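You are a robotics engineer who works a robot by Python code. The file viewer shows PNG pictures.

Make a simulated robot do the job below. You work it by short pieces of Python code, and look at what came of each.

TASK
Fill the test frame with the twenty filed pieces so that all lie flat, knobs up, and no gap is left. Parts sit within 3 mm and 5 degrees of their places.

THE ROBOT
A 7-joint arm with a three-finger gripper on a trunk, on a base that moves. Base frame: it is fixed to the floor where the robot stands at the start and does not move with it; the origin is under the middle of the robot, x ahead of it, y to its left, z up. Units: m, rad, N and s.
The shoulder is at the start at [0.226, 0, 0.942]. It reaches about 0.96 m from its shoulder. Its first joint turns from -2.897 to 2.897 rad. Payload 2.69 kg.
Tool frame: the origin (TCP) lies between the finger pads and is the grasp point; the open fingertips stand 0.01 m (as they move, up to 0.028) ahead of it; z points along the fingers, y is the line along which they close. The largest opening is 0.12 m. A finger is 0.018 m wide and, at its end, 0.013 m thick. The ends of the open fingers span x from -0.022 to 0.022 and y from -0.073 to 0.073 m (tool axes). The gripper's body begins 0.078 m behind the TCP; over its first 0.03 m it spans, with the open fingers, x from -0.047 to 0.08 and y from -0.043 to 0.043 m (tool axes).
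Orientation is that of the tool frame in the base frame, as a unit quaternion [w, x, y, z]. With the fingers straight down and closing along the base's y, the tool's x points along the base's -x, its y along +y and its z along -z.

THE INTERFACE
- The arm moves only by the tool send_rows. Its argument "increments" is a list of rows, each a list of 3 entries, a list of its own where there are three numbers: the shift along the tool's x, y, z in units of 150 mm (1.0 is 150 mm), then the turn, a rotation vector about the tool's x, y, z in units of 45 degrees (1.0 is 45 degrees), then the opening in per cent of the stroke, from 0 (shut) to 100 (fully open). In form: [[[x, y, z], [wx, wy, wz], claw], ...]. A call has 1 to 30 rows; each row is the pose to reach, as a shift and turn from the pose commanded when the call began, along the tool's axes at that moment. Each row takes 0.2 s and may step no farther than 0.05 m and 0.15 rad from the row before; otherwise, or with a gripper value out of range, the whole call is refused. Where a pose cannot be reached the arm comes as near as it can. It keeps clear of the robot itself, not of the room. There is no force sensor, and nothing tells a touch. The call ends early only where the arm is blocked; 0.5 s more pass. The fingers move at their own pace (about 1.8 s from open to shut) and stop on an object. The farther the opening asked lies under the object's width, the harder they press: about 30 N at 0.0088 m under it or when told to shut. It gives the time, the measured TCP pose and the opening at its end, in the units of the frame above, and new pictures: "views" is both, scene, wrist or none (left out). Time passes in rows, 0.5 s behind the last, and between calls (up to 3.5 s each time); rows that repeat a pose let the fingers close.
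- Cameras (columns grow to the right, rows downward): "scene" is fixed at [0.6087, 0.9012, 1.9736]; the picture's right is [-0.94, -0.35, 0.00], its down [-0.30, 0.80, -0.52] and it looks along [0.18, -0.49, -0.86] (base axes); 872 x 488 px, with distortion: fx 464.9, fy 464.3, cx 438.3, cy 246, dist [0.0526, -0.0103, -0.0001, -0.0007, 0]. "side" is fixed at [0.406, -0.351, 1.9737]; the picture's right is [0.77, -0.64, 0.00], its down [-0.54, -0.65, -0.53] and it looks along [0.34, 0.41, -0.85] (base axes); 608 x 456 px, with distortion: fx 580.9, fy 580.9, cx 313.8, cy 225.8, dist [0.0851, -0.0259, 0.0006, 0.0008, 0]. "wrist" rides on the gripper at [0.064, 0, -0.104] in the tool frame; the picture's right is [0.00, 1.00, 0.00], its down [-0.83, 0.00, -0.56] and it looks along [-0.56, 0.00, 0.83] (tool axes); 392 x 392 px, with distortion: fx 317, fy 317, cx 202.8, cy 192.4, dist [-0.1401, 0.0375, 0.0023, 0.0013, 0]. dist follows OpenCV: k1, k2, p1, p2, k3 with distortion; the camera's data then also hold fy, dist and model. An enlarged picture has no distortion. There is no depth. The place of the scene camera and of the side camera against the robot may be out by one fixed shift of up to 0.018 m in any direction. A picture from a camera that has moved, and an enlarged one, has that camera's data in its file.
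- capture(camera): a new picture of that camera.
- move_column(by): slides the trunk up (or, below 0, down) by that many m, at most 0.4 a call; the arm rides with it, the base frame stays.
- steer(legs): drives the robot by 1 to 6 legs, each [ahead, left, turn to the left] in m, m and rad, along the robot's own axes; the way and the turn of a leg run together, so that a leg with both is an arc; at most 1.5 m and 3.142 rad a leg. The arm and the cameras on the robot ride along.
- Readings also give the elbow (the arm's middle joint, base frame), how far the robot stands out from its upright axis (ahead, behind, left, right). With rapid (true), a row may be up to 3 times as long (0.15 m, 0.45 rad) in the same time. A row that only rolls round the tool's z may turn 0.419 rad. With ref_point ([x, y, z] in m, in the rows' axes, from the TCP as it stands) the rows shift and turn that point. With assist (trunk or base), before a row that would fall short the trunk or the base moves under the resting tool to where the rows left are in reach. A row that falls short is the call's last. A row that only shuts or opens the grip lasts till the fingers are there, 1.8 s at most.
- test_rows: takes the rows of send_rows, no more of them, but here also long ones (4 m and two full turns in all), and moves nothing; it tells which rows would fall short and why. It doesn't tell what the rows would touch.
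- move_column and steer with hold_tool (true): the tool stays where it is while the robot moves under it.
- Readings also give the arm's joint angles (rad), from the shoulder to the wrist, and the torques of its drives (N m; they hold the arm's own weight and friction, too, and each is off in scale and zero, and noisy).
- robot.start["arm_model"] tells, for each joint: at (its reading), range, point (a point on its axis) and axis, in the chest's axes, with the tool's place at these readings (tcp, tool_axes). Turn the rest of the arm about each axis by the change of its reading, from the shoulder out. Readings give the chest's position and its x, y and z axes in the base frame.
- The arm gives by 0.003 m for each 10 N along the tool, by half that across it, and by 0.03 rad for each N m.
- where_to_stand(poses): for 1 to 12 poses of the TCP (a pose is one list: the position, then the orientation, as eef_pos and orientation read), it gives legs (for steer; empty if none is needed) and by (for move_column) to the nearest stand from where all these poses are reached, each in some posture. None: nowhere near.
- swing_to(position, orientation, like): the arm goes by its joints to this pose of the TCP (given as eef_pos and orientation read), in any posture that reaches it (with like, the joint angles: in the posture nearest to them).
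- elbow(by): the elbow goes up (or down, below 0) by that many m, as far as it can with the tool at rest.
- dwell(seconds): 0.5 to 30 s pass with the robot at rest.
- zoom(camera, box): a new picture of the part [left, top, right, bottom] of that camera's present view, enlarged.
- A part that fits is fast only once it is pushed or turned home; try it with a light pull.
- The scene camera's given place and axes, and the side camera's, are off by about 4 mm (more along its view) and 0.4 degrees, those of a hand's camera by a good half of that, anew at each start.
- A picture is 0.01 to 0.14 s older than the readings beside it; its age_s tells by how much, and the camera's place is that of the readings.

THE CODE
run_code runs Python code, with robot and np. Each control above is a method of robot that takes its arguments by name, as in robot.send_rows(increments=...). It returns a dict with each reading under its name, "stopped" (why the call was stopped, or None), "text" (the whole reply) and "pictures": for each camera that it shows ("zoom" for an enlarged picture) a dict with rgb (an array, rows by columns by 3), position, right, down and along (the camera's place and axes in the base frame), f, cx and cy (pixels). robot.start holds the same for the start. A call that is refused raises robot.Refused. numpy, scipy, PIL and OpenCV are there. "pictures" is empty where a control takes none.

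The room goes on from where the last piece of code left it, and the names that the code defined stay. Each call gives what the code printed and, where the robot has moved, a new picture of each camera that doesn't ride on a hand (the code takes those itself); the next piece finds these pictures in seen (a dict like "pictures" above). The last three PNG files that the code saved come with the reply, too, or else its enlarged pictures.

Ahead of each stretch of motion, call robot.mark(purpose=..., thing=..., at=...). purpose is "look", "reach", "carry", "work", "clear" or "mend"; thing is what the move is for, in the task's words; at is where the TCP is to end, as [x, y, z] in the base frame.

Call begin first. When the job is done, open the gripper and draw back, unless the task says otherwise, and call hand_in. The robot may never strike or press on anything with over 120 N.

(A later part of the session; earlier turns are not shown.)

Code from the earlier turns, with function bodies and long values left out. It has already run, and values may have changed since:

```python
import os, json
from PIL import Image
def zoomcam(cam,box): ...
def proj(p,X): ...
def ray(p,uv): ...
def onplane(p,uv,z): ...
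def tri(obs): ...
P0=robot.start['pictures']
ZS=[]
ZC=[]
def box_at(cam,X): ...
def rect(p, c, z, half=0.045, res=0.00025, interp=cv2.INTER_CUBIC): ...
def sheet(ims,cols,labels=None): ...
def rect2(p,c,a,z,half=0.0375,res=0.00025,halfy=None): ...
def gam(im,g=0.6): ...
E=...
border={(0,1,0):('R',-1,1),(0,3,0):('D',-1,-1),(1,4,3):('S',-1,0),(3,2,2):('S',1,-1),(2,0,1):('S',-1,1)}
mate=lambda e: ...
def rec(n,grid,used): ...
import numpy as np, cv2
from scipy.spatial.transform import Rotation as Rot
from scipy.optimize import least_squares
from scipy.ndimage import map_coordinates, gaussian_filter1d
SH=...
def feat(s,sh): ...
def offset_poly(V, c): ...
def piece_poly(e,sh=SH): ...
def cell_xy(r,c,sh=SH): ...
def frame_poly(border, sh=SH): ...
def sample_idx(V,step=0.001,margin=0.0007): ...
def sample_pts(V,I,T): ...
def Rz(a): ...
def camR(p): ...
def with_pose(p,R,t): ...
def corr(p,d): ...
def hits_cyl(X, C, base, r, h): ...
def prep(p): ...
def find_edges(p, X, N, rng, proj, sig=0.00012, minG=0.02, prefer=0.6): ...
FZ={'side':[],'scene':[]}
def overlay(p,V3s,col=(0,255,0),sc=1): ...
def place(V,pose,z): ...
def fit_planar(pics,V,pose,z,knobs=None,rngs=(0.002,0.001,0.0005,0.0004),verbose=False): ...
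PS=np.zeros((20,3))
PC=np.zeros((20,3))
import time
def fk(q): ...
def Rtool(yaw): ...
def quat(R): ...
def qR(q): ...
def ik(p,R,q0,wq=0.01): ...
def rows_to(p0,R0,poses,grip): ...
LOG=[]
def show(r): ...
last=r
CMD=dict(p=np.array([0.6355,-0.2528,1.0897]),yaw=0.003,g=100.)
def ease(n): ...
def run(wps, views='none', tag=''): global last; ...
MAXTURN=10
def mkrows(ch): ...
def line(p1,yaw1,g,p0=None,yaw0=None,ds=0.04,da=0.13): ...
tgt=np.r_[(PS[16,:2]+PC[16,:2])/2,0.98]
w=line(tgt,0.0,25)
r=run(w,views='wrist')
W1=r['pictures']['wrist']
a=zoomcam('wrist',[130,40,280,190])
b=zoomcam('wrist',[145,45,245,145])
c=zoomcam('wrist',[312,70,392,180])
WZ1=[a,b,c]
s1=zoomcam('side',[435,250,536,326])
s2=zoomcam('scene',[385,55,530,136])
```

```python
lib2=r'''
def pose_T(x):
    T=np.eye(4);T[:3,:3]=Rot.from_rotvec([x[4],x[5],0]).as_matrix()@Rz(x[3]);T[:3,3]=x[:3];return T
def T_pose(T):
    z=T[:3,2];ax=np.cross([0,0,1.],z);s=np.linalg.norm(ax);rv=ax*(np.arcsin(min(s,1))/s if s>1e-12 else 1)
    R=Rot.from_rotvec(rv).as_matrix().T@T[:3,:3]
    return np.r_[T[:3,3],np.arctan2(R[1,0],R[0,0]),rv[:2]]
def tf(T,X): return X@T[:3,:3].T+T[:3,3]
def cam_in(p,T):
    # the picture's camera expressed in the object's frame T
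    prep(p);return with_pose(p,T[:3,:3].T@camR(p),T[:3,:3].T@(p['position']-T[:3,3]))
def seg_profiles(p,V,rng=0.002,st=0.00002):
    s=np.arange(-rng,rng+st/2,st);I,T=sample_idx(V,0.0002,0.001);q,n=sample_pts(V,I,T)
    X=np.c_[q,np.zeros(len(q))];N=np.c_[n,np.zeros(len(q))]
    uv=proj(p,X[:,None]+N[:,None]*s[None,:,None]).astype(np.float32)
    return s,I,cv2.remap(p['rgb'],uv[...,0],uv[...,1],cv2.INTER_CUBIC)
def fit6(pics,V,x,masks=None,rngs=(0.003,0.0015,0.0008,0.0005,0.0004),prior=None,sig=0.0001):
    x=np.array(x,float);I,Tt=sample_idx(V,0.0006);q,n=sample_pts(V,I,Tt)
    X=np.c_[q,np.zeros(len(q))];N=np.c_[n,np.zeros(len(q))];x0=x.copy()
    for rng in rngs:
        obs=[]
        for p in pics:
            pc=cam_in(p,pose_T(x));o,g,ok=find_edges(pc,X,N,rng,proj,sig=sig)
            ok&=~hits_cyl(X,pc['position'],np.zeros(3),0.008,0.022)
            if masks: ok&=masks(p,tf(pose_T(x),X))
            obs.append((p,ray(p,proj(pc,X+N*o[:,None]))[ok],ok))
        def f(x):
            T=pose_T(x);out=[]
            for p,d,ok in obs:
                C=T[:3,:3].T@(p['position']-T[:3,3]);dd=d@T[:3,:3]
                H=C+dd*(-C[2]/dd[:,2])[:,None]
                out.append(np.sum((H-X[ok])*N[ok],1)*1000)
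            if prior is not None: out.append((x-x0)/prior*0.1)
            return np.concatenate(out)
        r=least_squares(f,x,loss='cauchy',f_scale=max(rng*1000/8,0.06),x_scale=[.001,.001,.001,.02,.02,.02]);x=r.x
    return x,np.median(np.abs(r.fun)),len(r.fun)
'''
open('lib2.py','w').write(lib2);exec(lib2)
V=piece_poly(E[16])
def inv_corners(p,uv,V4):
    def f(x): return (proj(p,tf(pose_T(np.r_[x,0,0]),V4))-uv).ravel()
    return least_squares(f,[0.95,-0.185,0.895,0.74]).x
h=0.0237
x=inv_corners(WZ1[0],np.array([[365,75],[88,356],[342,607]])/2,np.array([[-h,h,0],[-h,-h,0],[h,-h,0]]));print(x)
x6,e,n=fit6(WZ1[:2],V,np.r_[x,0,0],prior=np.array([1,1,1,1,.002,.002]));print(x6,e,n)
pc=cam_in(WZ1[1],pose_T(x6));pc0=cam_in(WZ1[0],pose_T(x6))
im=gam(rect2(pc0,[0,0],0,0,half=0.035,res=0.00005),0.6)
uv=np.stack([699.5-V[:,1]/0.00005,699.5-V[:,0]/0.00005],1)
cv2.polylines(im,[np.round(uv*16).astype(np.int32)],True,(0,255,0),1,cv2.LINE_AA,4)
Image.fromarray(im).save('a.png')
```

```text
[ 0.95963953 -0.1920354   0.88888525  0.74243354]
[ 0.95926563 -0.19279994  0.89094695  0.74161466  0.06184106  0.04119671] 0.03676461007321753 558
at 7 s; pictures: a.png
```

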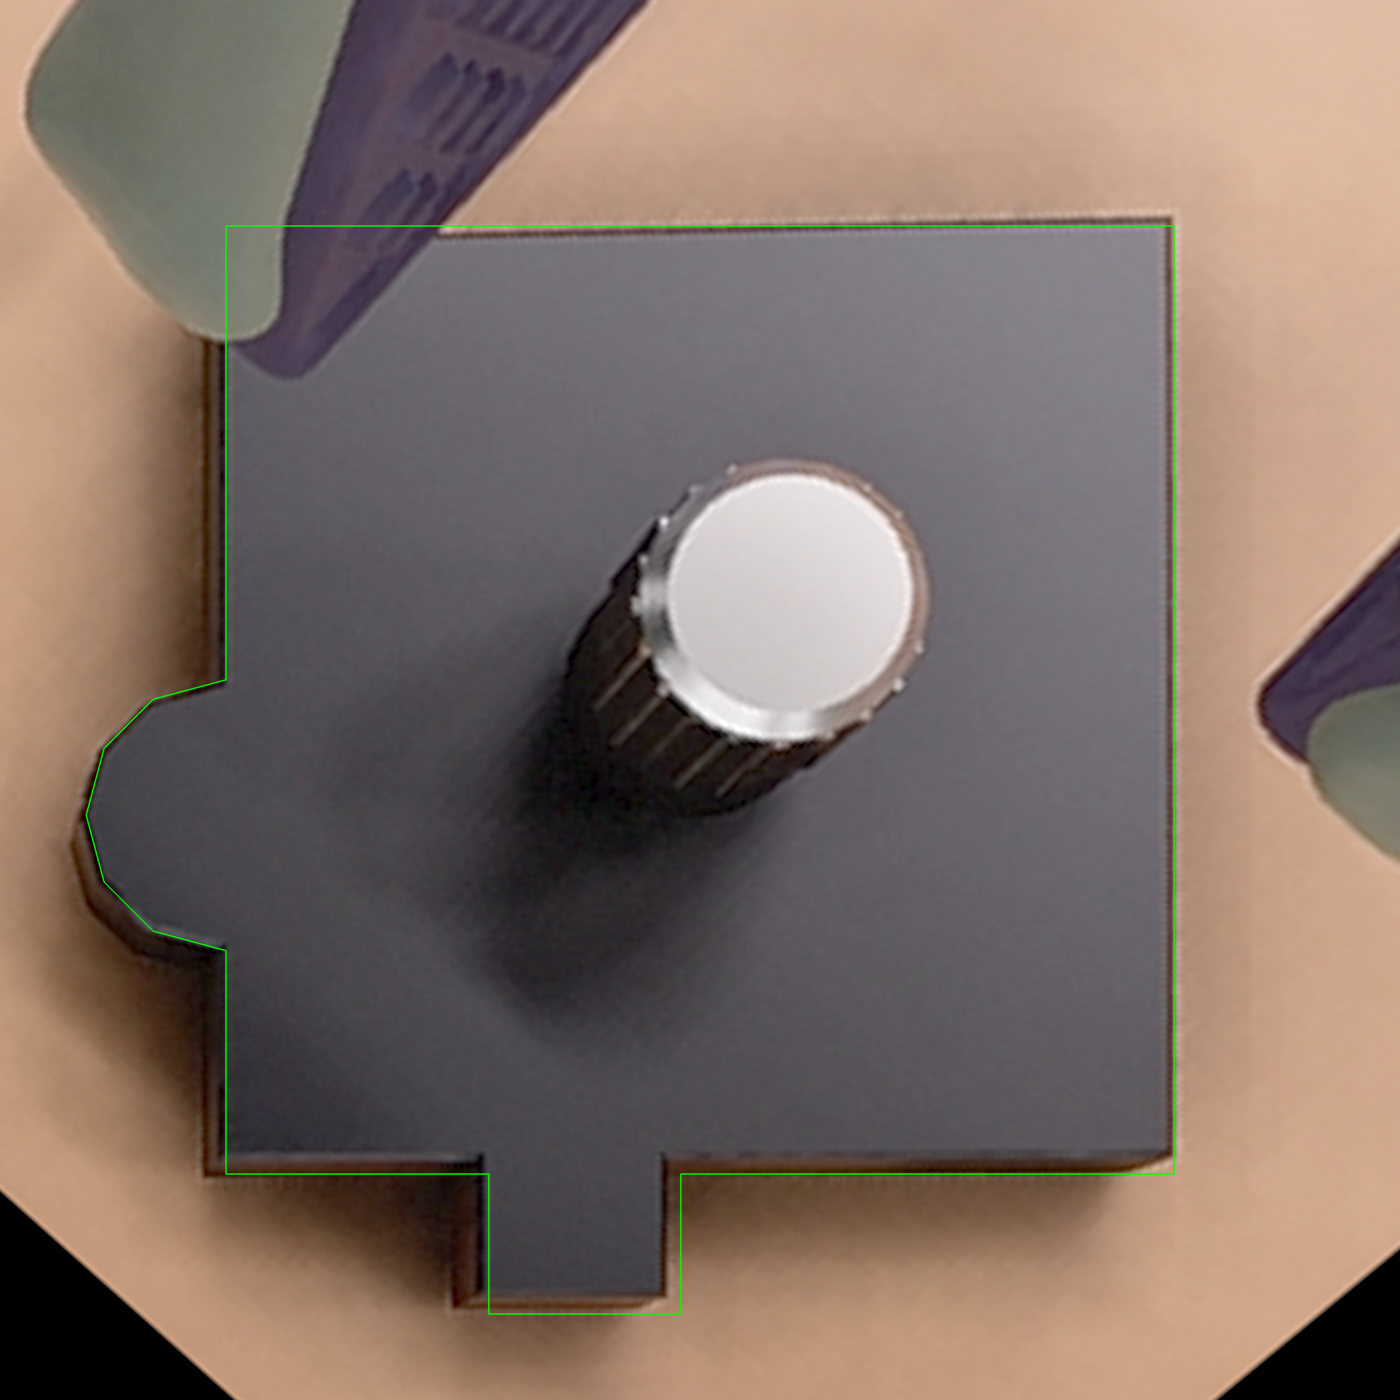

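```python
try:
    import matplotlib; matplotlib.use('Agg'); import matplotlib.pyplot as plt; print('mpl ok')
except Exception as ex: print(ex)
WZ6=[zoomcam('wrist',[140,50,205,115]),zoomcam('wrist',[185,45,250,110]),zoomcam('wrist',[160,95,225,160])]
Image.fromarray(np.hstack([cv2.resize(gam(x['rgb'],0.6),(784,784),interpolation=cv2.INTER_CUBIC) for x in WZ6[:2]])).save('w.png')
xx=np.r_[x,0,0]
pc0=cam_in(WZ1[0],pose_T(xx))
im=gam(rect2(pc0,[0,0],0,0,half=0.035,res=0.00005),0.6)
cv2.polylines(im,[np.round(uv*16).astype(np.int32)],True,(0,255,0),1,cv2.LINE_AA,4)
Image.fromarray(im).save('a.png')
print([ (z['f'],z['cx'],z['cy']) for z in WZ6],os.cpu_count())
```

```text
No module named 'matplotlib'
[(1778.6, 372.8, 830.6), (1785.8, 110.4, 861.7), (1860.7, 257.8, 582.7)] 2
at 7 s; pictures: w.png, a.png
```

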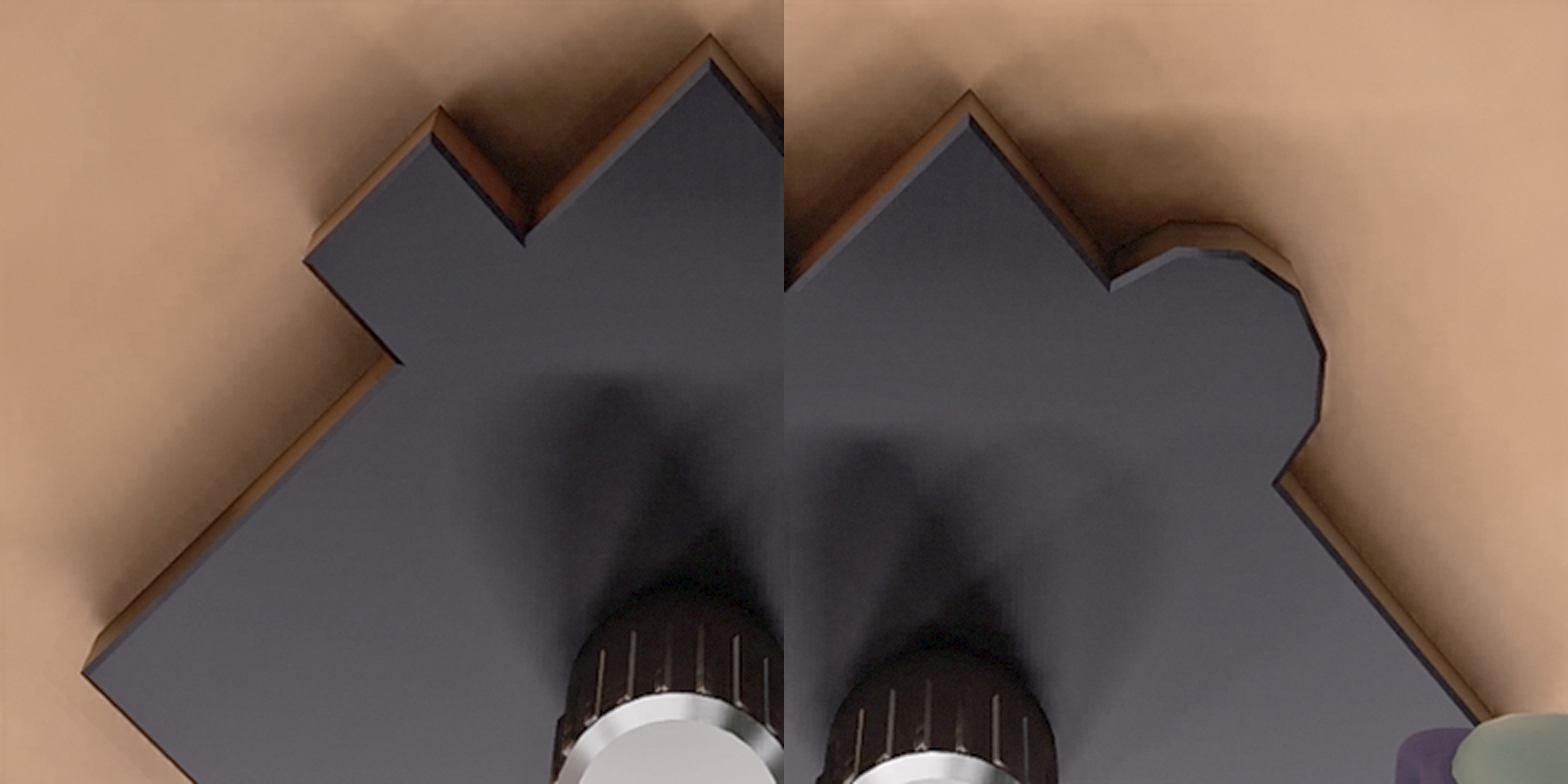

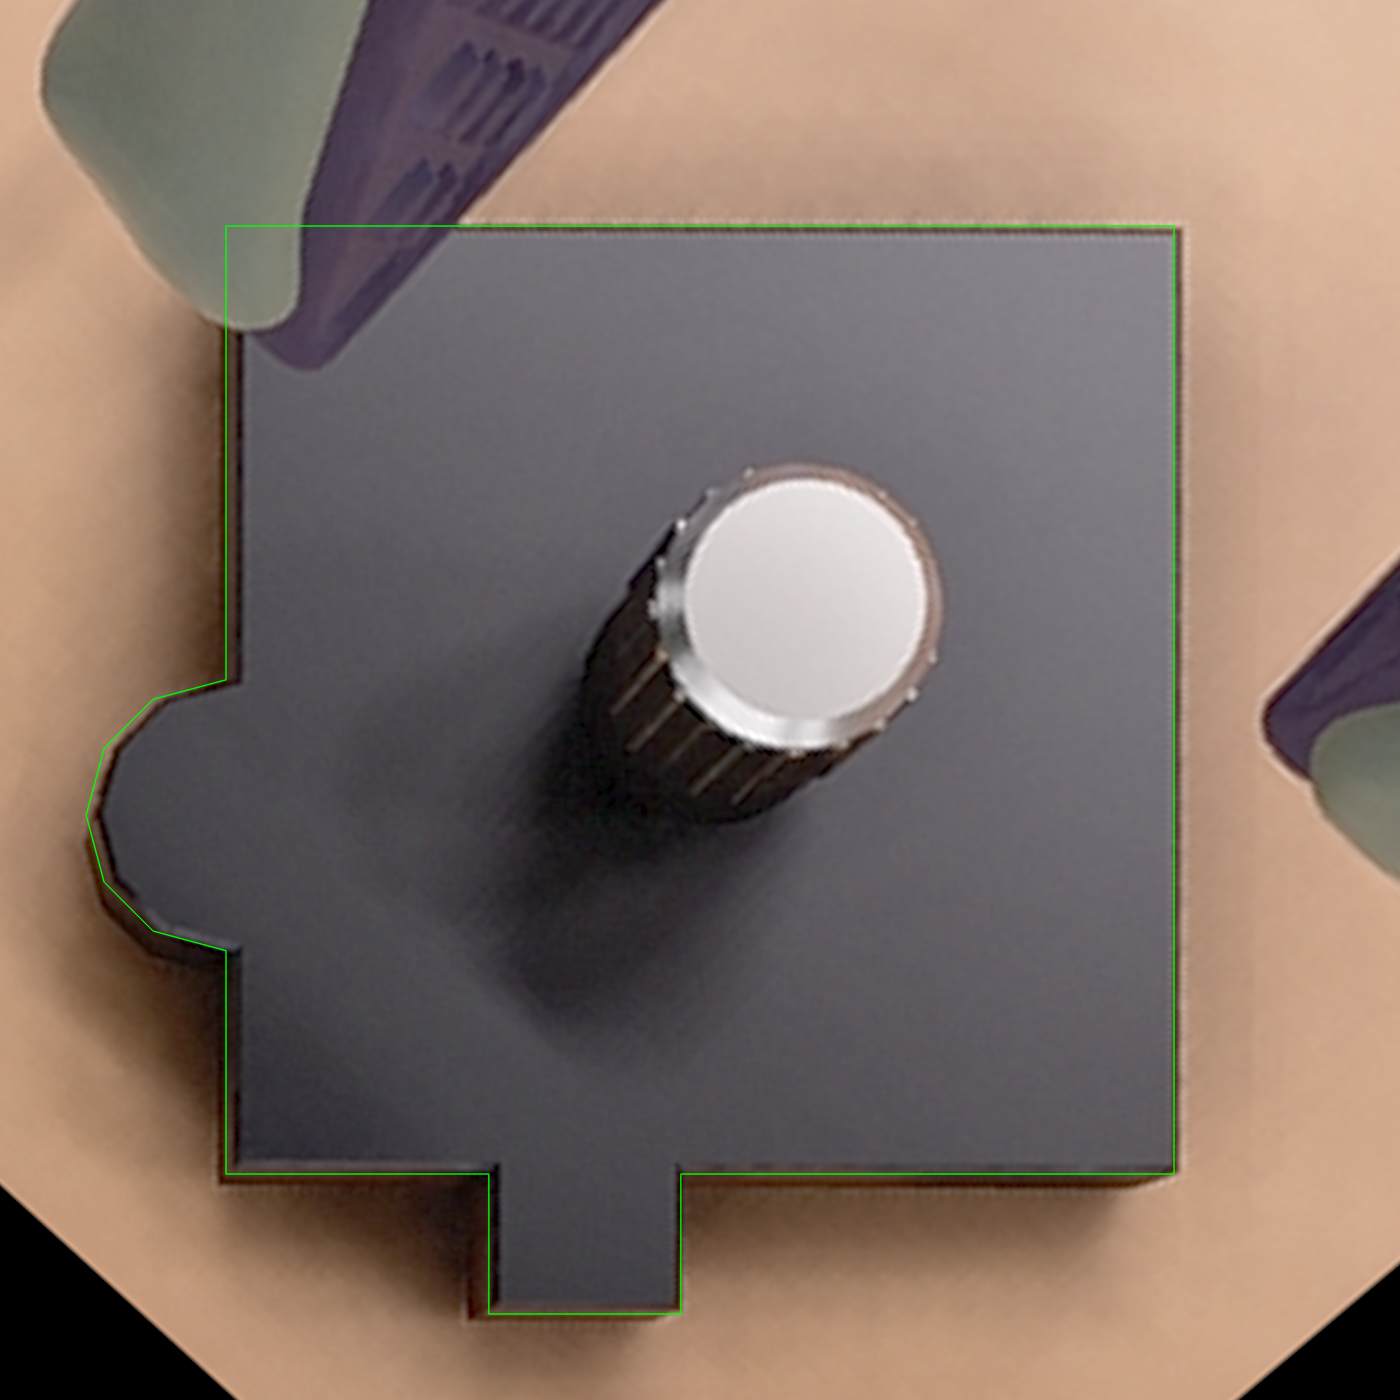

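```python
lib3=r'''
BEV=0.0004
def prep(p):
    if 'lin2' not in p:
        im=(p['rgb'].astype(np.float32)/255.)
        p['lin2']=cv2.GaussianBlur((im+0.01)**0.7,(0,0),0.7)
    return p['lin2']
def cam_in(p,T):
    prep(p);return with_pose(p,T[:3,:3].T@camR(p),T[:3,:3].T@(p['position']-T[:3,3]))
def chunks(V,step=0.002,margin=0.0007):
    D=np.roll(V,-1,0)-V;L=np.linalg.norm(D,axis=1);q=[];n=[];ln=[];si=[]
    for i,l in enumerate(L):
        u=l-2*margin
        if u<0.001: continue
        k=max(1,int(round(u/step)));d=D[i]/l
        for j in range(k):
            q.append(V[i]+d*(margin+(j+.5)*u/k));n.append([d[1],-d[0]]);ln.append(u/k);si.append(i)
    z=np.zeros((len(q),1))
    return np.hstack([np.array(q),z]),np.hstack([np.array(n),z]),np.array(ln),np.array(si)
ST=0.000025
def edge_tables(pics,T,V,R,mask=None,wall=0.006,bev=None,step=0.002):
    # for each outline chunk: gradient profile in the best picture. Object frame: top face z=0
    X,N,ln,si=chunks(V,step);Tn=np.cross([0,0,1.],N);bev=BEV if bev is None else bev
    C=T[:3,:3].T@(pics[0]['position']-T[:3,3])
    k=np.sum((C-X)*N,1)/C[2]
    ok=np.ones(len(X),bool) if mask is None else mask(tf(T,X),N@T[:3,:3].T,pics[0])
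    sk=np.stack([-bev+0*k,k*bev,k*wall],1)
    s=np.arange(-R-0.001,R+0.001+max(0,min(0.006,(k*wall).max())),ST)
    best=np.full(len(X),-1);bm=np.zeros(len(X));pcs=[cam_in(p,T) for p in pics]
    for j,pc in enumerate(pcs):
        H,W=pc['rgb'].shape[:2];m=np.full(len(X),1e9)
        for e in (-R-0.0008,R+0.0008):
            for t in (-.5,.5):
                uv=proj(pc,X+N*e+Tn*(ln*t)[:,None]);m=np.minimum(m,np.minimum(np.minimum(uv[:,0],W-1-uv[:,0]),np.minimum(uv[:,1],H-1-uv[:,1])))
        sc=np.where(m>1,pc['f']+np.minimum(m,100),0);u=sc>bm;best[u]=j;bm[u]=sc[u]
    ok&=best>=0
    X,N,ln,si,Tn,k,sk,best=[a[ok] for a in (X,N,ln,si,Tn,k,sk,best)]
    G=np.zeros((len(X),len(s)),np.float32);px=np.zeros(len(X))
    for j,pc in enumerate(pcs):
        u=best==j
        if not u.any(): continue
        pr=0;H,W=pc['rgb'].shape[:2]
        for t in np.linspace(-.43,.43,7):
            uv=proj(pc,(X[u]+Tn[u]*(ln[u]*t)[:,None])[:,None]+N[u][:,None]*s[None,:,None]).astype(np.float32)
            pr=pr+cv2.remap(pc['lin2'],uv[...,0],uv[...,1],cv2.INTER_CUBIC,borderMode=cv2.BORDER_REPLICATE)/7
        ps=np.linalg.norm(X[u]-C,axis=1).mean()/pc['f'];px[u]=ps
        g=gaussian_filter1d(pr,max(0.4*ps/ST,1),axis=1,order=1,mode='nearest')*(ps/ST)
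        G[u]=np.linalg.norm(g,axis=2)
    wk=np.stack([0.8+0*k,1+0*k,0.5*((k*wall>0.0007)&(k*wall<0.006))],1)
    # Jacobian of the apparent shift against a small motion of the object (its own frame)
    kk=-k
    A=np.c_[N[:,:2],kk]
    J=np.c_[A,np.cross(X,A)]
    return dict(X=X,N=N,k=k,sk=sk,wk=wk,s=s,G=G,J=J,px=px,si=si,R=R,T=T.copy(),ln=ln)
def score_tab(tb,sm=0):
    s=tb['s'];d=np.arange(-tb['R'],tb['R']+ST/2,ST);F=np.sqrt(tb['G']+0.002)
    S=0
    for k in range(3):
        idx=np.clip(np.round((tb['sk'][:,k:k+1]+d[None]-s[0])/ST).astype(int),0,len(s)-1)
        S=S+tb['wk'][:,k:k+1]*np.take_along_axis(F,idx,1)
    if sm: S=gaussian_filter1d(S,sm/ST,axis=1,mode='nearest')
    S=S-np.median(S,axis=1,keepdims=True);S[:,0]=S[:,-1]=0
    return S
def search(tbs,Js,sig,seed=0,pw=0.15,n0=6000):
    # global search for the small parameter vector; sig: prior sigmas
    rs=np.random.RandomState(seed);J=np.vstack(Js);R=tbs[0]['R'];sig=np.array(sig)
    def ev(P,S):
        idx=np.clip(np.round((P@J.T+R)/ST).astype(int),0,S.shape[1]-1)
        return S[np.arange(len(J))[None],idx].sum(1)-pw*0.5*np.sum((P/sig)**2,1)
    H=J.T@J/len(J)
    def draw(n,w):
        Cv=np.linalg.inv(H/w**2+np.diag(1/sig**2));return rs.randn(n,len(sig))@np.linalg.cholesky(Cv).T
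    P=np.vstack([np.zeros(len(sig)),draw(n0,R/2.5)])
    for sm,w,keep in ((R/6,R/6,60),(R/10,R/10,50),(0.0001,0.00015,40),(0.00005,0.00008,30),(0.00003,0.00004,15),(0.00002,0.00002,5)):
        S=np.vstack([score_tab(t,sm) for t in tbs]);v=ev(P,S);P=P[np.argsort(-v)[:keep]]
        for rep in range(3):
            Q=P[:,None]+draw(keep*40,w*0.6**rep).reshape(keep,40,-1);Q[:,0]=P
            vv=ev(Q.reshape(-1,len(sig)),S).reshape(keep,40);P=Q[np.arange(keep),vv.argmax(1)]
    v=ev(P,S);return P[v.argmax()],v.max()
def peaks(tb,delta,win=None):
    # nearest gradient peak to each predicted edge
    s=tb['s'];G=tb['G'];out=[]
    for k in range(2):
        c=tb['sk'][:,k]+delta;w=np.maximum(0.00013,0.8*tb['px'])[:,None] if win is None else win
        pk=np.zeros_like(G,bool);pk[:,1:-1]=(G[:,1:-1]>=G[:,:-2])&(G[:,1:-1]>G[:,2:])
        M=G*pk*(np.abs(s[None]-c[:,None])<w);j=np.clip(M.argmax(1),1,len(s)-2);r=np.arange(len(G))
        a,b,cc=G[r,j-1],G[r,j],G[r,j+1];o=s[j]+ST*np.clip(0.5*(a-cc)/np.minimum(a-2*b+cc,-1e-9),-1,1)
        g=M[r,j];out.append((o-tb['sk'][:,k],np.clip((g-0.006)/0.02,0,1)))
    return out
def polish(tbs,Js,sig,P,s0=0.00006):
    for it in range(3):
        A=[];b=[];w=[]
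        for tb,J in zip(tbs,Js):
            for o,g in peaks(tb,J@P): A.append(J);b.append(o);w.append(g)
        A=np.vstack(A);b=np.concatenate(b);w0=np.concatenate(w)
        for k in range(4):
            res=b-A@P;w=w0/(1+(res/s0)**2)
            Hh=(A*w[:,None]).T@A/(2.5*s0)**2+np.diag(1/np.array(sig)**2)
            P=np.linalg.solve(Hh,(A*w[:,None]).T@b/(2.5*s0)**2)
    res=b-A@P;u=w0>0.3
    return P,np.linalg.inv(Hh),(float(np.sqrt(np.sum(w*res**2)/max(w.sum(),1e-9))*1e3),int(u.sum()),len(b)//2)
def dT(d):
    T=np.eye(4);T[:3,:3]=Rot.from_rotvec(d[3:]).as_matrix();T[:3,3]=d[:3];return T
def fit_obj(pics,T,V,sig,R=0.0015,mask=None,wall=0.006,bev=None,pw=0.15,step=0.002):
    # sig: prior sigmas for x,y,z,rx,ry,rz in the object's frame
    tb=edge_tables(pics,T,V,R,mask,wall,bev,step)
    if len(tb['X'])<6: return T,np.diag(np.array(sig)**2),(9,0,len(tb['X'])),tb
    P,v=search([tb],[tb['J']],sig,pw=pw)
    P,Cv,st=polish([tb],[tb['J']],sig,P)
    return T@dT(P),Cv,st,tb
def knob_mask(Ts):
    def m(X,N,p):
        ok=np.ones(len(X),bool)
        for T in Ts: ok&=~hits_cyl(X,p['position'],T[:3,3],0.0083,0.0215)
        return ok
    return m
def mosaic(pics,T,half=0.035,res=0.00007,c=(0,0)):
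    n=int(round(2*half/res));g=(np.arange(n)-(n-1)/2)*res
    X=np.stack([c[0]-g[:,None]+0*g[None],c[1]-g[None]+0*g[:,None],np.zeros((n,n))],-1)
    out=np.zeros((n,n,3),np.uint8)
    for p in sorted(pics,key=lambda p:p['f']):
        uv=proj(cam_in(p,T),X).astype(np.float32);H,W=p['rgb'].shape[:2]
        u=(uv[...,0]>1)&(uv[...,0]<W-2)&(uv[...,1]>1)&(uv[...,1]<H-2)
        if u.any(): out[u]=cv2.remap(p['rgb'],uv[...,0],uv[...,1],cv2.INTER_CUBIC)[u]
    return out
def draw_on(im,pics,T,To,V,half,res,col,c=(0,0),dots=True):
    n=im.shape[0];C=T[:3,:3].T@(pics[0]['position']-T[:3,3])
    I,tt=sample_idx(V,0.0012,0.0);q,_=sample_pts(V,I,tt)
    Y=tf(np.linalg.inv(T)@To,np.c_[q,np.full(len(q),-BEV)]);Y=C+(Y-C)*(C[2]/(C[2]-Y[:,2]))[:,None]
    uv=np.stack([(n-1)/2-(Y[:,1]-c[1])/res,(n-1)/2-(Y[:,0]-c[0])/res],1)
    for u in uv: cv2.circle(im,(int(round(u[0]*16)),int(round(u[1]*16))),14,col,-1,cv2.LINE_AA,4)
    return im
'''
open('lib3.py','w').write(lib3);exec(lib3)
t0=time.time();WZ6.append(zoomcam('wrist',[195,85,260,150]));print('zoom time',time.time()-t0)
pics=WZ1[:2]+WZ6
T=pose_T(np.r_[x,0,0]);t0=time.time()
for R_ in (0.0015,0.0008):
    T,Cv,st,tb=fit_obj(pics,T,V,[.002,.002,.004,.006,.006,.02],R=R_,mask=knob_mask([T]))
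    print(T_pose(T).round(5),np.sqrt(np.diag(Cv)).round(5),st,time.time()-t0)
T16=T
im=gam(mosaic(pics,T,res=0.00005),0.6);draw_on(im,pics,T,T,V,0.035,0.00005,(0,255,0));Image.fromarray(im).save('a.png')
pk=peaks(tb,tb['J']@np.zeros(6),win=0.00025)
for i in np.unique(tb['si']):
    u=tb['si']==i;print(i,tb['k'][u].mean().round(2),[(round(float(np.average(o[u],weights=g[u]+1e-9))*1e3,3),round(float(g[u].mean()),2)) for o,g in pk])
```

```text
zoom time 0.9390151500701904
[ 9.6014e-01 -1.9224e-01  8.8877e-01  7.3876e-01 -1.5100e-03 -4.5000e-04] [4.00e-05 4.00e-05 1.70e-04 3.52e-03 3.20e-03 1.01e-03] (0.0225852788409844, 165, 96) 0.16766834259033203
[ 9.6014e-01 -1.9224e-01  8.8876e-01  7.3861e-01 -2.0000e-03 -5.6000e-04] [4.00e-05 4.00e-05 1.70e-04 3.54e-03 3.19e-03 1.01e-03] (0.021846095872420573, 164, 96) 0.2604491710662842
0 -0.36 [(0.029, 0.78), (-0.001, 0.78)]
1 0.12 [(0.013, 0.82), (-0.016, 0.82)]
2 -0.21 [(-0.074, 1.0), (-0.099, 1.0)]
3 -0.1 [(-0.07, 1.0), (-0.1, 1.0)]
4 0.02 [(-0.035, 1.0), (-0.068, 1.0)]
5 0.13 [(0.037, 1.0), (0.014, 1.0)]
6 0.2 [(0.138, 1.0), (0.105, 1.0)]
7 0.2 [(0.192, 1.0), (0.204, 1.0)]
8 0.12 [(0.017, 1.0), (0.007, 0.91)]
9 0.12 [(-0.034, 0.93), (-0.009, 1.0)]
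10 0.19 [(0.198, 1.0), (0.184, 1.0)]
11 0.08 [(-0.037, 0.39), (-0.044, 1.0)]
12 -0.23 [(-0.025, 1.0), (-0.233, 0.67)]
13 0.12 [(0.014, 0.9), (0.01, 1.0)]
14 -0.36 [(-0.011, 1.0), (0.011, 1.0)]
at 7 s; pictures: a.png
```

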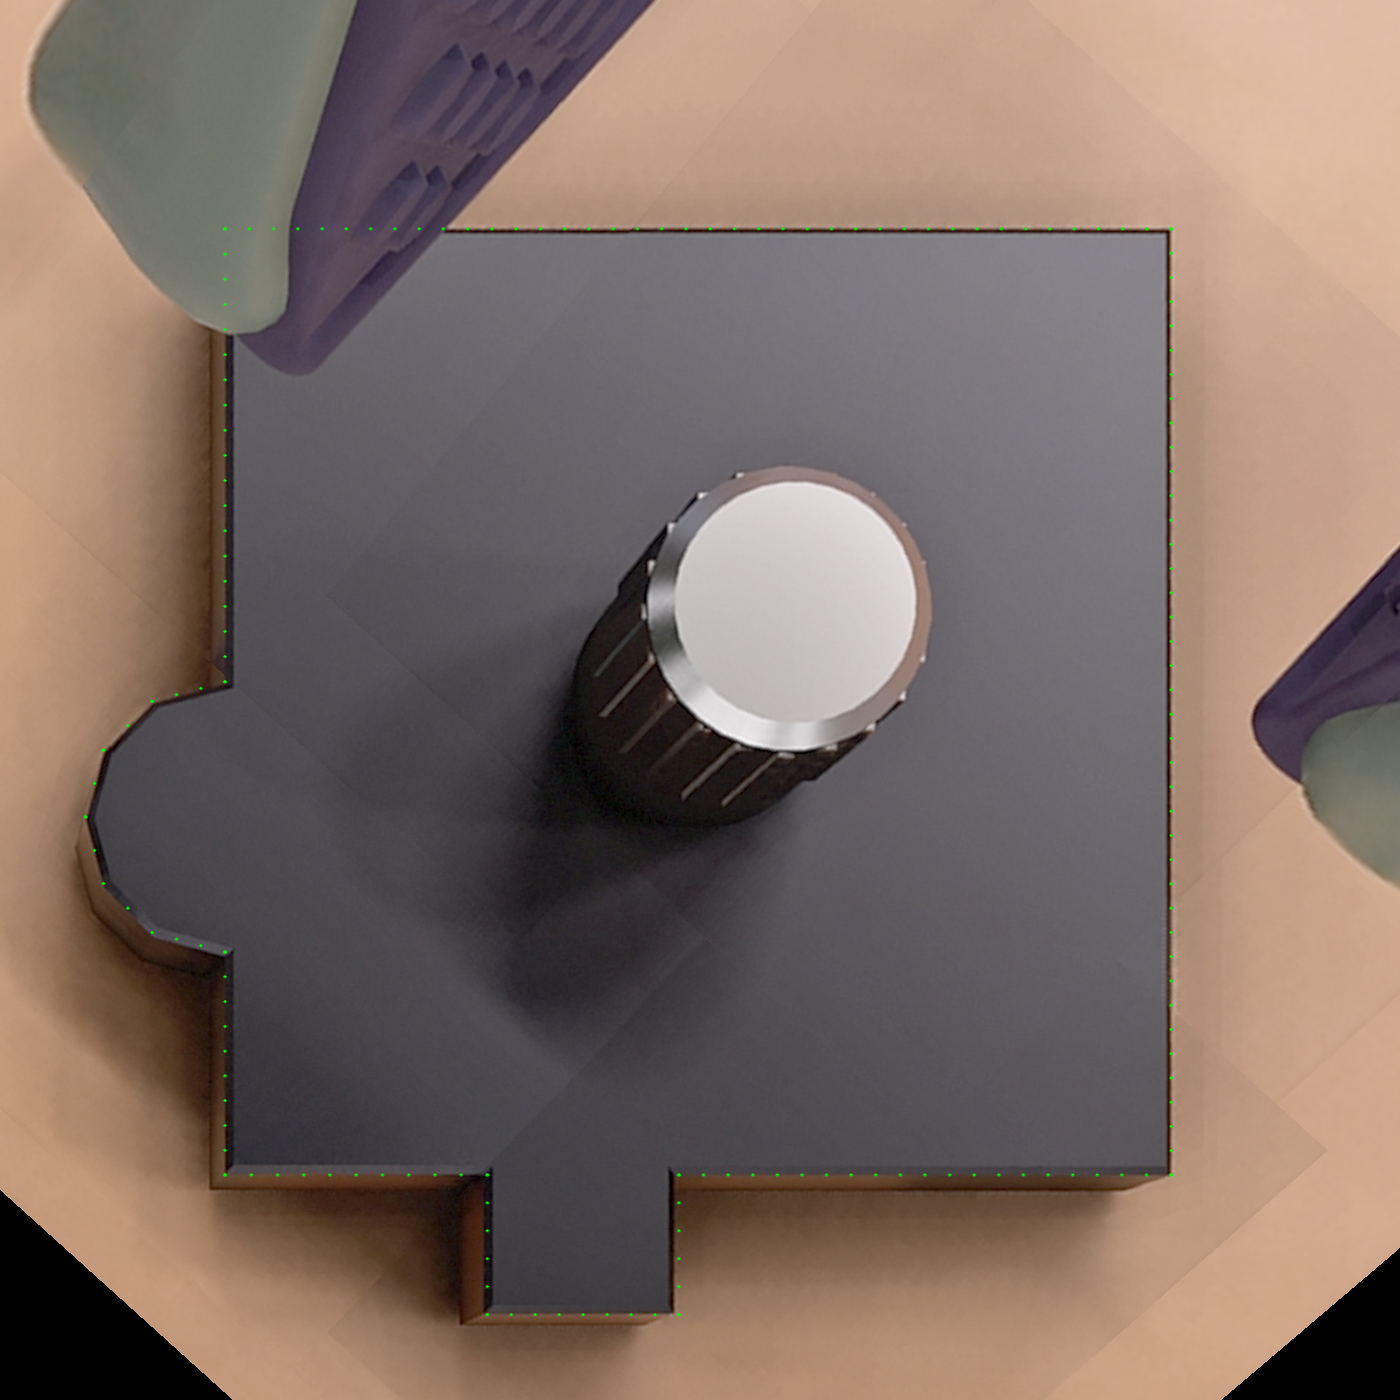

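```python
SH.update(off=0.006,sw=0.005)
def segrep(tb,win=0.00025):
    pk=peaks(tb,np.zeros(len(tb['X'])),win=win)
    for i in np.unique(tb['si']):
        u=tb['si']==i;print('  ',i,int(u.sum()),tb['k'][u].mean().round(2),[(round(float(np.average(o[u],weights=g[u]+1e-9))*1e3,3),round(float(g[u].mean()),2)) for o,g in pk])
V=piece_poly(E[16]);T=T16
for R_ in (0.001,0.0008):
    T,Cv,st,tb=fit_obj(pics,T,V,[.002,.002,.004,.006,.006,.02],R=R_,mask=knob_mask([T]))
print(T_pose(T).round(5),st);segrep(tb);T16=T
p15=[zoomcam('wrist',[327,72,392,137]),zoomcam('wrist',[327,115,392,180]),WZ1[2]]
V=piece_poly(E[15]);T=pose_T(np.r_[PS[15,:2]+T16[:2,3]-PS[16,:2],T16[2,3],PS[15,2],0,0])
for R_ in (0.003,0.0015,0.0008):
    T,Cv,st,tb=fit_obj(p15,T,V,[.002,.002,.001,.004,.004,.02],R=R_,mask=knob_mask([T]))
    print(T_pose(T).round(5),st)
segrep(tb);T15=T
im=gam(mosaic(p15,T,res=0.00007),0.6);draw_on(im,p15,T,T,V,0.035,0.00007,(0,255,0));Image.fromarray(im).save('a.png')
```

```text
[ 9.6013e-01 -1.9223e-01  8.8881e-01  7.3790e-01 -2.5300e-03  8.6000e-04] (0.022148145535408625, 173, 96)
   0 23 -0.36 [(0.084, 0.78), (0.0, 0.78)]
   1 11 0.12 [(0.013, 0.82), (-0.015, 0.82)]
   2 1 -0.21 [(0.126, 1.0), (-0.191, 1.0)]
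   3 1 -0.1 [(0.071, 1.0), (0.039, 1.0)]
   4 1 0.02 [(0.011, 1.0), (-0.029, 1.0)]
   5 1 0.13 [(-0.029, 1.0), (-0.05, 1.0)]
   6 1 0.2 [(-0.015, 0.91), (-0.051, 1.0)]
   7 1 0.2 [(-0.008, 1.0), (0.006, 1.0)]
   8 5 0.12 [(-0.003, 1.0), (-0.016, 0.93)]
   9 6 0.12 [(-0.006, 0.95), (0.007, 1.0)]
   10 3 0.18 [(0.036, 1.0), (0.02, 1.0)]
   11 4 0.08 [(-0.025, 0.42), (-0.032, 1.0)]
   12 3 -0.23 [(0.147, 1.0), (0.025, 1.0)]
   13 12 0.12 [(0.015, 0.89), (0.012, 1.0)]
   14 23 -0.36 [(-0.011, 1.0), (0.011, 1.0)]
[ 9.7379e-01 -6.8980e-02  8.8872e-01 -7.3003e-01  4.2000e-04  1.8000e-04] (0.030409896586871574, 118, 62)
[ 9.7379e-01 -6.8980e-02  8.8872e-01 -7.2990e-01  7.4000e-04  3.9000e-04] (0.030934251227005025, 121, 63)
[ 9.7379e-01 -6.8970e-02  8.8871e-01 -7.2983e-01  9.5000e-04  4.9000e-04] (0.030744676037625915, 123, 64)
   0 5 -0.02 [(0.013, 1.0), (-0.04, 1.0)]
   1 1 -0.65 [(0.09, 1.0), (-0.052, 1.0)]
   2 1 -0.47 [(0.071, 1.0), (-0.14, 1.0)]
   3 1 -0.16 [(0.053, 1.0), (0.011, 1.0)]
   4 1 0.2 [(0.026, 1.0), (0.066, 1.0)]
   5 1 0.52 [(0.047, 1.0), (0.071, 1.0)]
   6 1 0.71 [(0.132, 1.0), (0.101, 1.0)]
   7 11 -0.02 [(0.028, 1.0), (-0.031, 1.0)]
   8 6 -0.85 [(0.028, 1.0), (-0.031, 1.0)]
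   9 3 -0.05 [(0.178, 1.0), (0.12, 1.0)]
   10 2 -0.82 [(-0.138, 1.0), (-0.211, 1.0)]
   13 8 -0.23 [(-0.014, 1.0), (0.012, 1.0)]
   14 23 0.61 [(-0.019, 0.89), (0.017, 1.0)]
at 7 s; pictures: a.png
```

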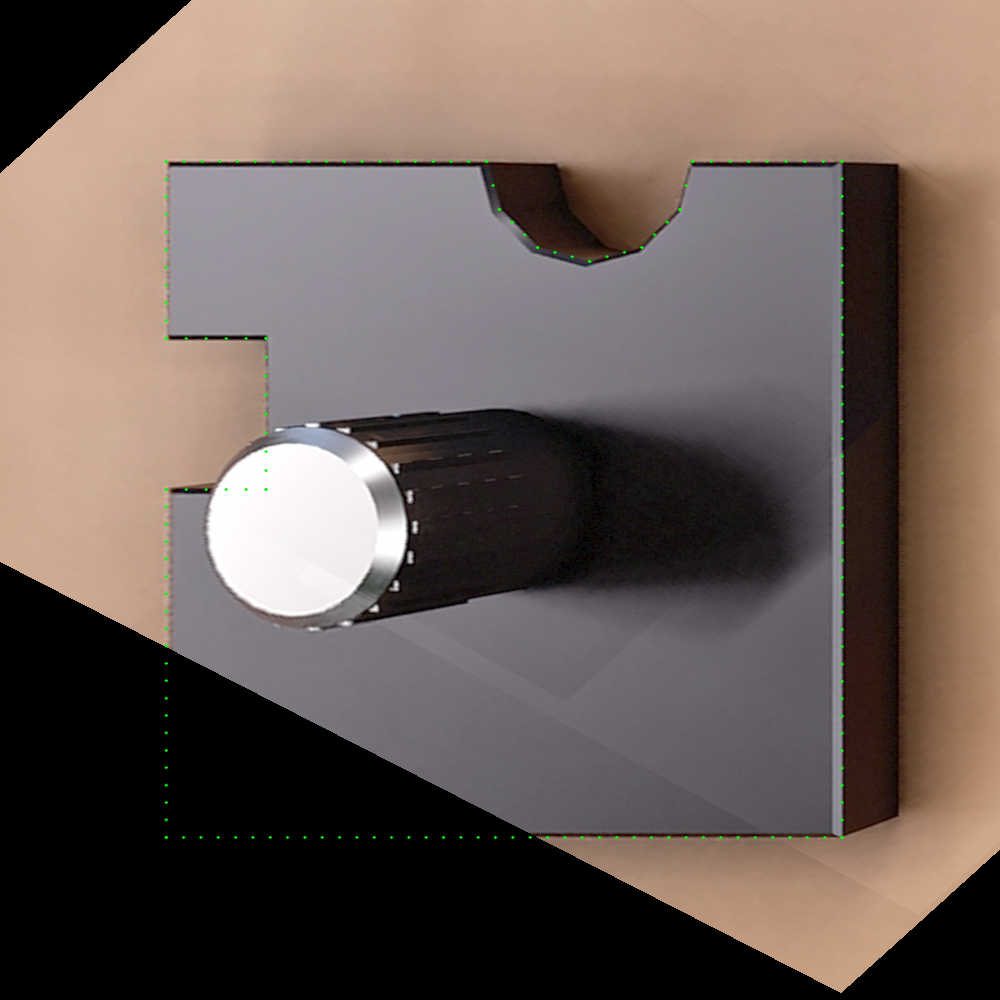

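```python
SH.update(T=0.007)
VP=[piece_poly(E[i]) for i in range(20)];VF=frame_poly(border)
for c in FZ: pass
CC={'side':np.zeros(6),'scene':np.zeros(6)}
def cor(cam,p):
    prep(p);return corr(p,CC[cam])
Q4=np.array([[1,1,0],[1,-1,0],[-1,-1,0],[-1,1,0]])*1.
def Tp(pose,z): return pose_T([pose[0],pose[1],z,pose[2],0,0])
FP={c:fit_planar(FZ[c],VF,[1.087+(0.009 if c=='scene' else 0),0.175,0.005],0.898,knobs=[],rngs=(0.005,0.003,0.001,0.0005))[0] for c in FZ};print(FP)
init={('side',i):Tp(PS[i],0.895) for i in range(20)};init.update({('scene',i):Tp(PC[i],0.895) for i in range(20)})
init.update({(c,20):Tp(FP[c],0.898) for c in FZ})
def measure_fixed(init,R):
    obs={}
    for (cam,i),T in init.items():
        pics=[cor(cam,p) for p in (FZ[cam] if i==20 else [(ZS if cam=='side' else ZC)[i]])]
        T,Cv,st,tb=fit_obj(pics,T,VF if i==20 else VP[i],[.002,.002,1e-5,1e-5,1e-5,.02],R=R,mask=None if i==20 else knob_mask([T]),wall=0.007)
        pts=tf(T,Q4*([0.096,0.12,0] if i==20 else 0.024))
        obs[cam,i]=proj(cor(cam,P0[cam]),pts)
    return obs
ANCH={16:T_pose(T16),15:T_pose(T15)}
def bundle(obs,x0):
    def f(x):
        cc={'side':x[:6],'scene':x[6:12]};zp,zf=x[12:14];po=x[14:].reshape(21,3);out=[]
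        cams={c:corr(P0[c],cc[c]) for c in cc}
        for (cam,i),uv in obs.items():
            pts=tf(Tp(po[i],zf if i==20 else zp),Q4*([0.096,0.12,0] if i==20 else 0.024))
            out.append((proj(cams[cam],pts)-uv).ravel()/0.08)
        for c in cc: out.append(cc[c][3:]/0.006);out.append(cc[c][:3]/0.012)
        out.append((cc['side'][:3]-cc['scene'][:3])/0.008)
        for i,a in ANCH.items(): out.append((np.r_[po[i,:2],zp]-a[:3])/a_sig(i))
        return np.concatenate(out)
    r=least_squares(f,x0,loss='soft_l1',x_scale='jac');return r
a_sig=lambda i:0.0007
xb=np.r_[np.zeros(12),0.889,0.893,np.vstack([PS,FP['side']]).ravel()]
for it in range(3):
    obs=measure_fixed(init,0.0012);r=bundle(obs,xb);xb=r.x
    CC={'side':xb[:6].copy(),'scene':xb[6:12].copy()};ZP,ZF=xb[12:14];PO=xb[14:].reshape(21,3).copy()
    init={(c,i):Tp(PO[i],ZF if i==20 else ZP) for c in CC for i in range(21)}
    print(xb[:14].round(4),np.sqrt(np.mean(r.fun[:336]**2))*0.08)
print(PO.round(4));print((r.fun[:336].reshape(42,8).std(1)*0.08).round(2))
X,res=tri([(cor('scene',s2),(436,320)),(cor('side',s1),(303/2,518/2)),(WZ1[0],(714/2,368/2))]);print(X,res)
X,res=tri([(cor('scene',s2),(436,320)),(cor('side',s1),(303/2,518/2))]);print(X,res)
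```

```text
{'side': array([1.08144253, 0.17435557, 0.00598504]), 'scene': array([1.09062373, 0.17107741, 0.01379825])}
[ 9.900e-03 -5.100e-03 -1.100e-03 -2.300e-03  1.700e-03 -4.000e-04
  4.400e-03 -1.000e-02 -1.500e-03  5.400e-03  6.000e-04 -5.700e-03
  8.888e-01  8.957e-01] 0.05952884398470453
[ 9.600e-03 -4.300e-03 -2.000e-04 -2.800e-03  1.900e-03 -1.000e-03
  4.600e-03 -9.600e-03 -1.100e-03  5.400e-03  5.000e-04 -6.000e-03
  8.888e-01  8.965e-01] 0.04105174468303651
[ 9.700e-03 -4.500e-03  2.000e-04 -3.100e-03  2.000e-03 -3.000e-04
  3.400e-03 -1.010e-02 -9.000e-04  5.600e-03  2.000e-04 -5.200e-03
  8.888e-01  8.967e-01] 0.039295357043111726
[[ 0.7258  0.7377 -0.1877]
 [ 0.7375  0.6456 -0.0818]
 [ 0.8734  0.7014  0.4885]
 [ 0.8399  0.5517 -0.7353]
 [ 1.05    0.6002 -0.0976]
 [ 1.1863  0.5304  0.7025]
 [ 1.0577  0.4565  0.0865]
 [ 0.9615  0.4287 -0.7079]
 [ 0.8974  0.2827  0.4543]
 [ 0.731   0.3496  0.2578]
 [ 0.7525  0.1562 -0.0515]
 [ 0.8645  0.0512  0.571 ]
 [ 0.7244  0.0177 -0.0829]
 [ 0.8506 -0.0774 -0.6308]
 [ 0.7322 -0.0913  0.627 ]
 [ 0.9737 -0.0689 -0.7297]
 [ 0.9602 -0.1923  0.7396]
 [ 0.8485 -0.1917 -0.709 ]
 [ 1.0852 -0.0387 -0.1741]
 [ 1.1807 -0.0571  0.0998]
 [ 1.0888  0.166   0.0065]]
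[0.01 0.02 0.03 0.03 0.01 0.07 0.03 0.01 0.   0.   0.04 0.01 0.02 0.
 0.01 0.04 0.01 0.02 0.05 0.04 0.02 0.01 0.01 0.02 0.02 0.01 0.06 0.02
 0.01 0.   0.01 0.04 0.02 0.01 0.03 0.02 0.04 0.02 0.08 0.07 0.08 0.01]
[ 0.93513195 -0.16325508  0.95791489] [np.float64(0.0006290887818058508), np.float64(0.0014017459211945135), np.float64(0.0017385506311658552)]
[ 0.93497732 -0.16438295  0.95674078] [np.float64(0.0001283672296574134), np.float64(0.0001283672296572788)]
at 7 s; pictures: none, as the robot has not moved
```

```python
def Ttool(r):
    T=np.eye(4);T[:3,:3]=qR(r['orientation']);T[:3,3]=r['eef_pos'];return T
Tt=Ttool(last)
pt=cam_in(WZ1[0],Tt);print(pt['position'],camR(pt).round(4))
fz=[zoomcam('wrist',[125,120,190,185]),zoomcam('wrist',[215,95,280,160]),zoomcam('wrist',[215,145,280,210])]
Image.fromarray(np.hstack([gam(z['rgb'],0.6) for z in fz])).resize((1764,588),Image.BICUBIC).save('a.png')
for zt in (0.023,0.025,0.027):
    print(zt,onplane(pt,np.array([(195,498),(557,356),(538,632)])/2,zt).round(4))
```

```text
[ 6.2700080e-02  7.9999840e-05 -1.0269992e-01] [[ 0.0067 -0.8309 -0.5563]
 [ 1.      0.0066  0.0023]
 [ 0.0018 -0.5563  0.831 ]]
0.023 [[ 0.0088 -0.0156  0.023 ]
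 [ 0.0213  0.0143  0.023 ]
 [-0.0037  0.0143  0.023 ]]
0.025 [[ 0.008  -0.0158  0.025 ]
 [ 0.0206  0.0145  0.025 ]
 [-0.0048  0.0146  0.025 ]]
0.027 [[ 0.0071 -0.0161  0.027 ]
 [ 0.02    0.0148  0.027 ]
 [-0.0058  0.0148  0.027 ]]
at 7 s; pictures: a.png
```

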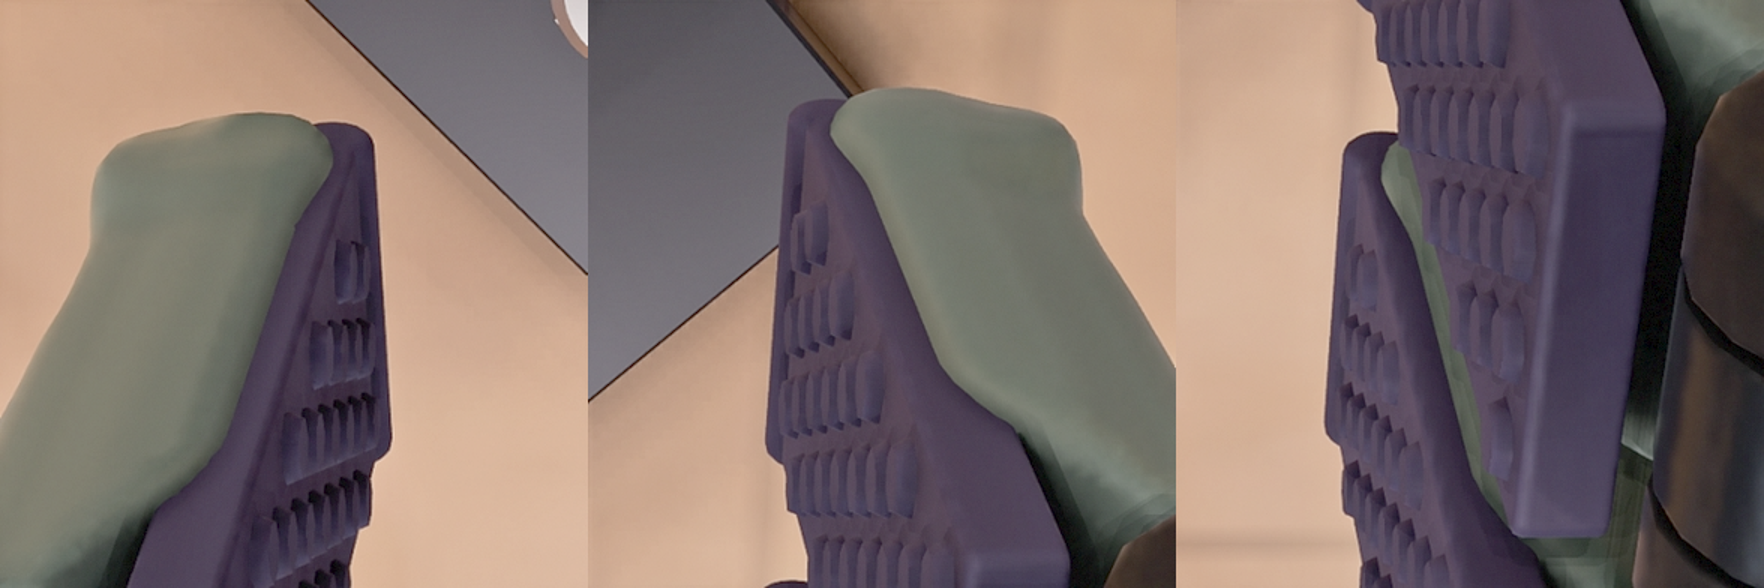

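```python
def Tcam(p):
    T=np.eye(4);T[:3,:3]=camR(p);T[:3,3]=p['position'];return T
TCinT=np.linalg.inv(Tt)@Tcam(WZ1[0]);TCinT[:3,3]=[0.0627,0.0007,-0.1027]
def tool_of(p): return Tcam(p)@np.linalg.inv(TCinT)
def tool_pose(T): return T_pose(T@np.diag([-1.,1,-1,1]))
tl=tool_of(W1);print(tool_pose(tl).round(4),CMD)
kn=np.r_[T16[:2,3],0.9200]
d=kn-tf(tl,np.array([0,0.0008,0.0]))
p1=CMD['p']+d;print(d)
w=[(CMD['p']+np.r_[d[:2]*a,d[2]*b],0.0,25) for a,b in ((0.7,0.25),(1,0.6),(1,0.88),(1,1))]
robot.mark(purpose='reach',thing='filed corner piece for the near left corner',at=kn.round(4).tolist())
r=run(w,views='wrist');show(r)
W2=r['pictures']['wrist'];print(tool_pose(tool_of(W2)).round(4),CMD)
s1=zoomcam('side',[425,270,526,346]);s2=zoomcam('scene',[385,70,530,151])
Image.fromarray(gam(W2['rgb'],0.7)).resize((980,980),Image.BICUBIC).save('w.png')
Image.fromarray(gam(s1['rgb'],0.7)).save('a.png');Image.fromarray(gam(s2['rgb'],0.7)).save('b.png')
```

```text
[ 0.9567 -0.1896  0.9808 -0.002   0.002  -0.    ] {'p': array([ 0.95630639, -0.18600993,  0.98      ]), 'yaw': 0.0, 'g': 25.0}
[ 0.00343195 -0.00341365 -0.06080028]
{'time_s': 8.3, 'eef_pos': [0.9602, -0.1903, 0.9207], 'orientation': [0.0, 0.001, 1.0, 0.001], 'grip_width': 0.0303, 'joint angles': [-0.41, 1.766, 1.396, 1.857, 1.333, 1.682, 1.669], 'elbow': [0.8889, 0.1579, 1.1079], 'robot x, y, heading': [0.3311, 0.0525, 0.001], 'chest position': [0.4543, 0.0509, 1.0305], 'stands out': [0.677, 0.306, 0.306, 0.306], 'stopped': None}
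[ 9.594e-01 -1.907e-01  9.202e-01 -4.200e-03  2.500e-03 -4.000e-04] {'p': array([ 0.95973834, -0.18942358,  0.91919972]), 'yaw': 0.0, 'g': 25.0}
at 8 s; pictures: scene, side, w.png, a.png, b.png
```

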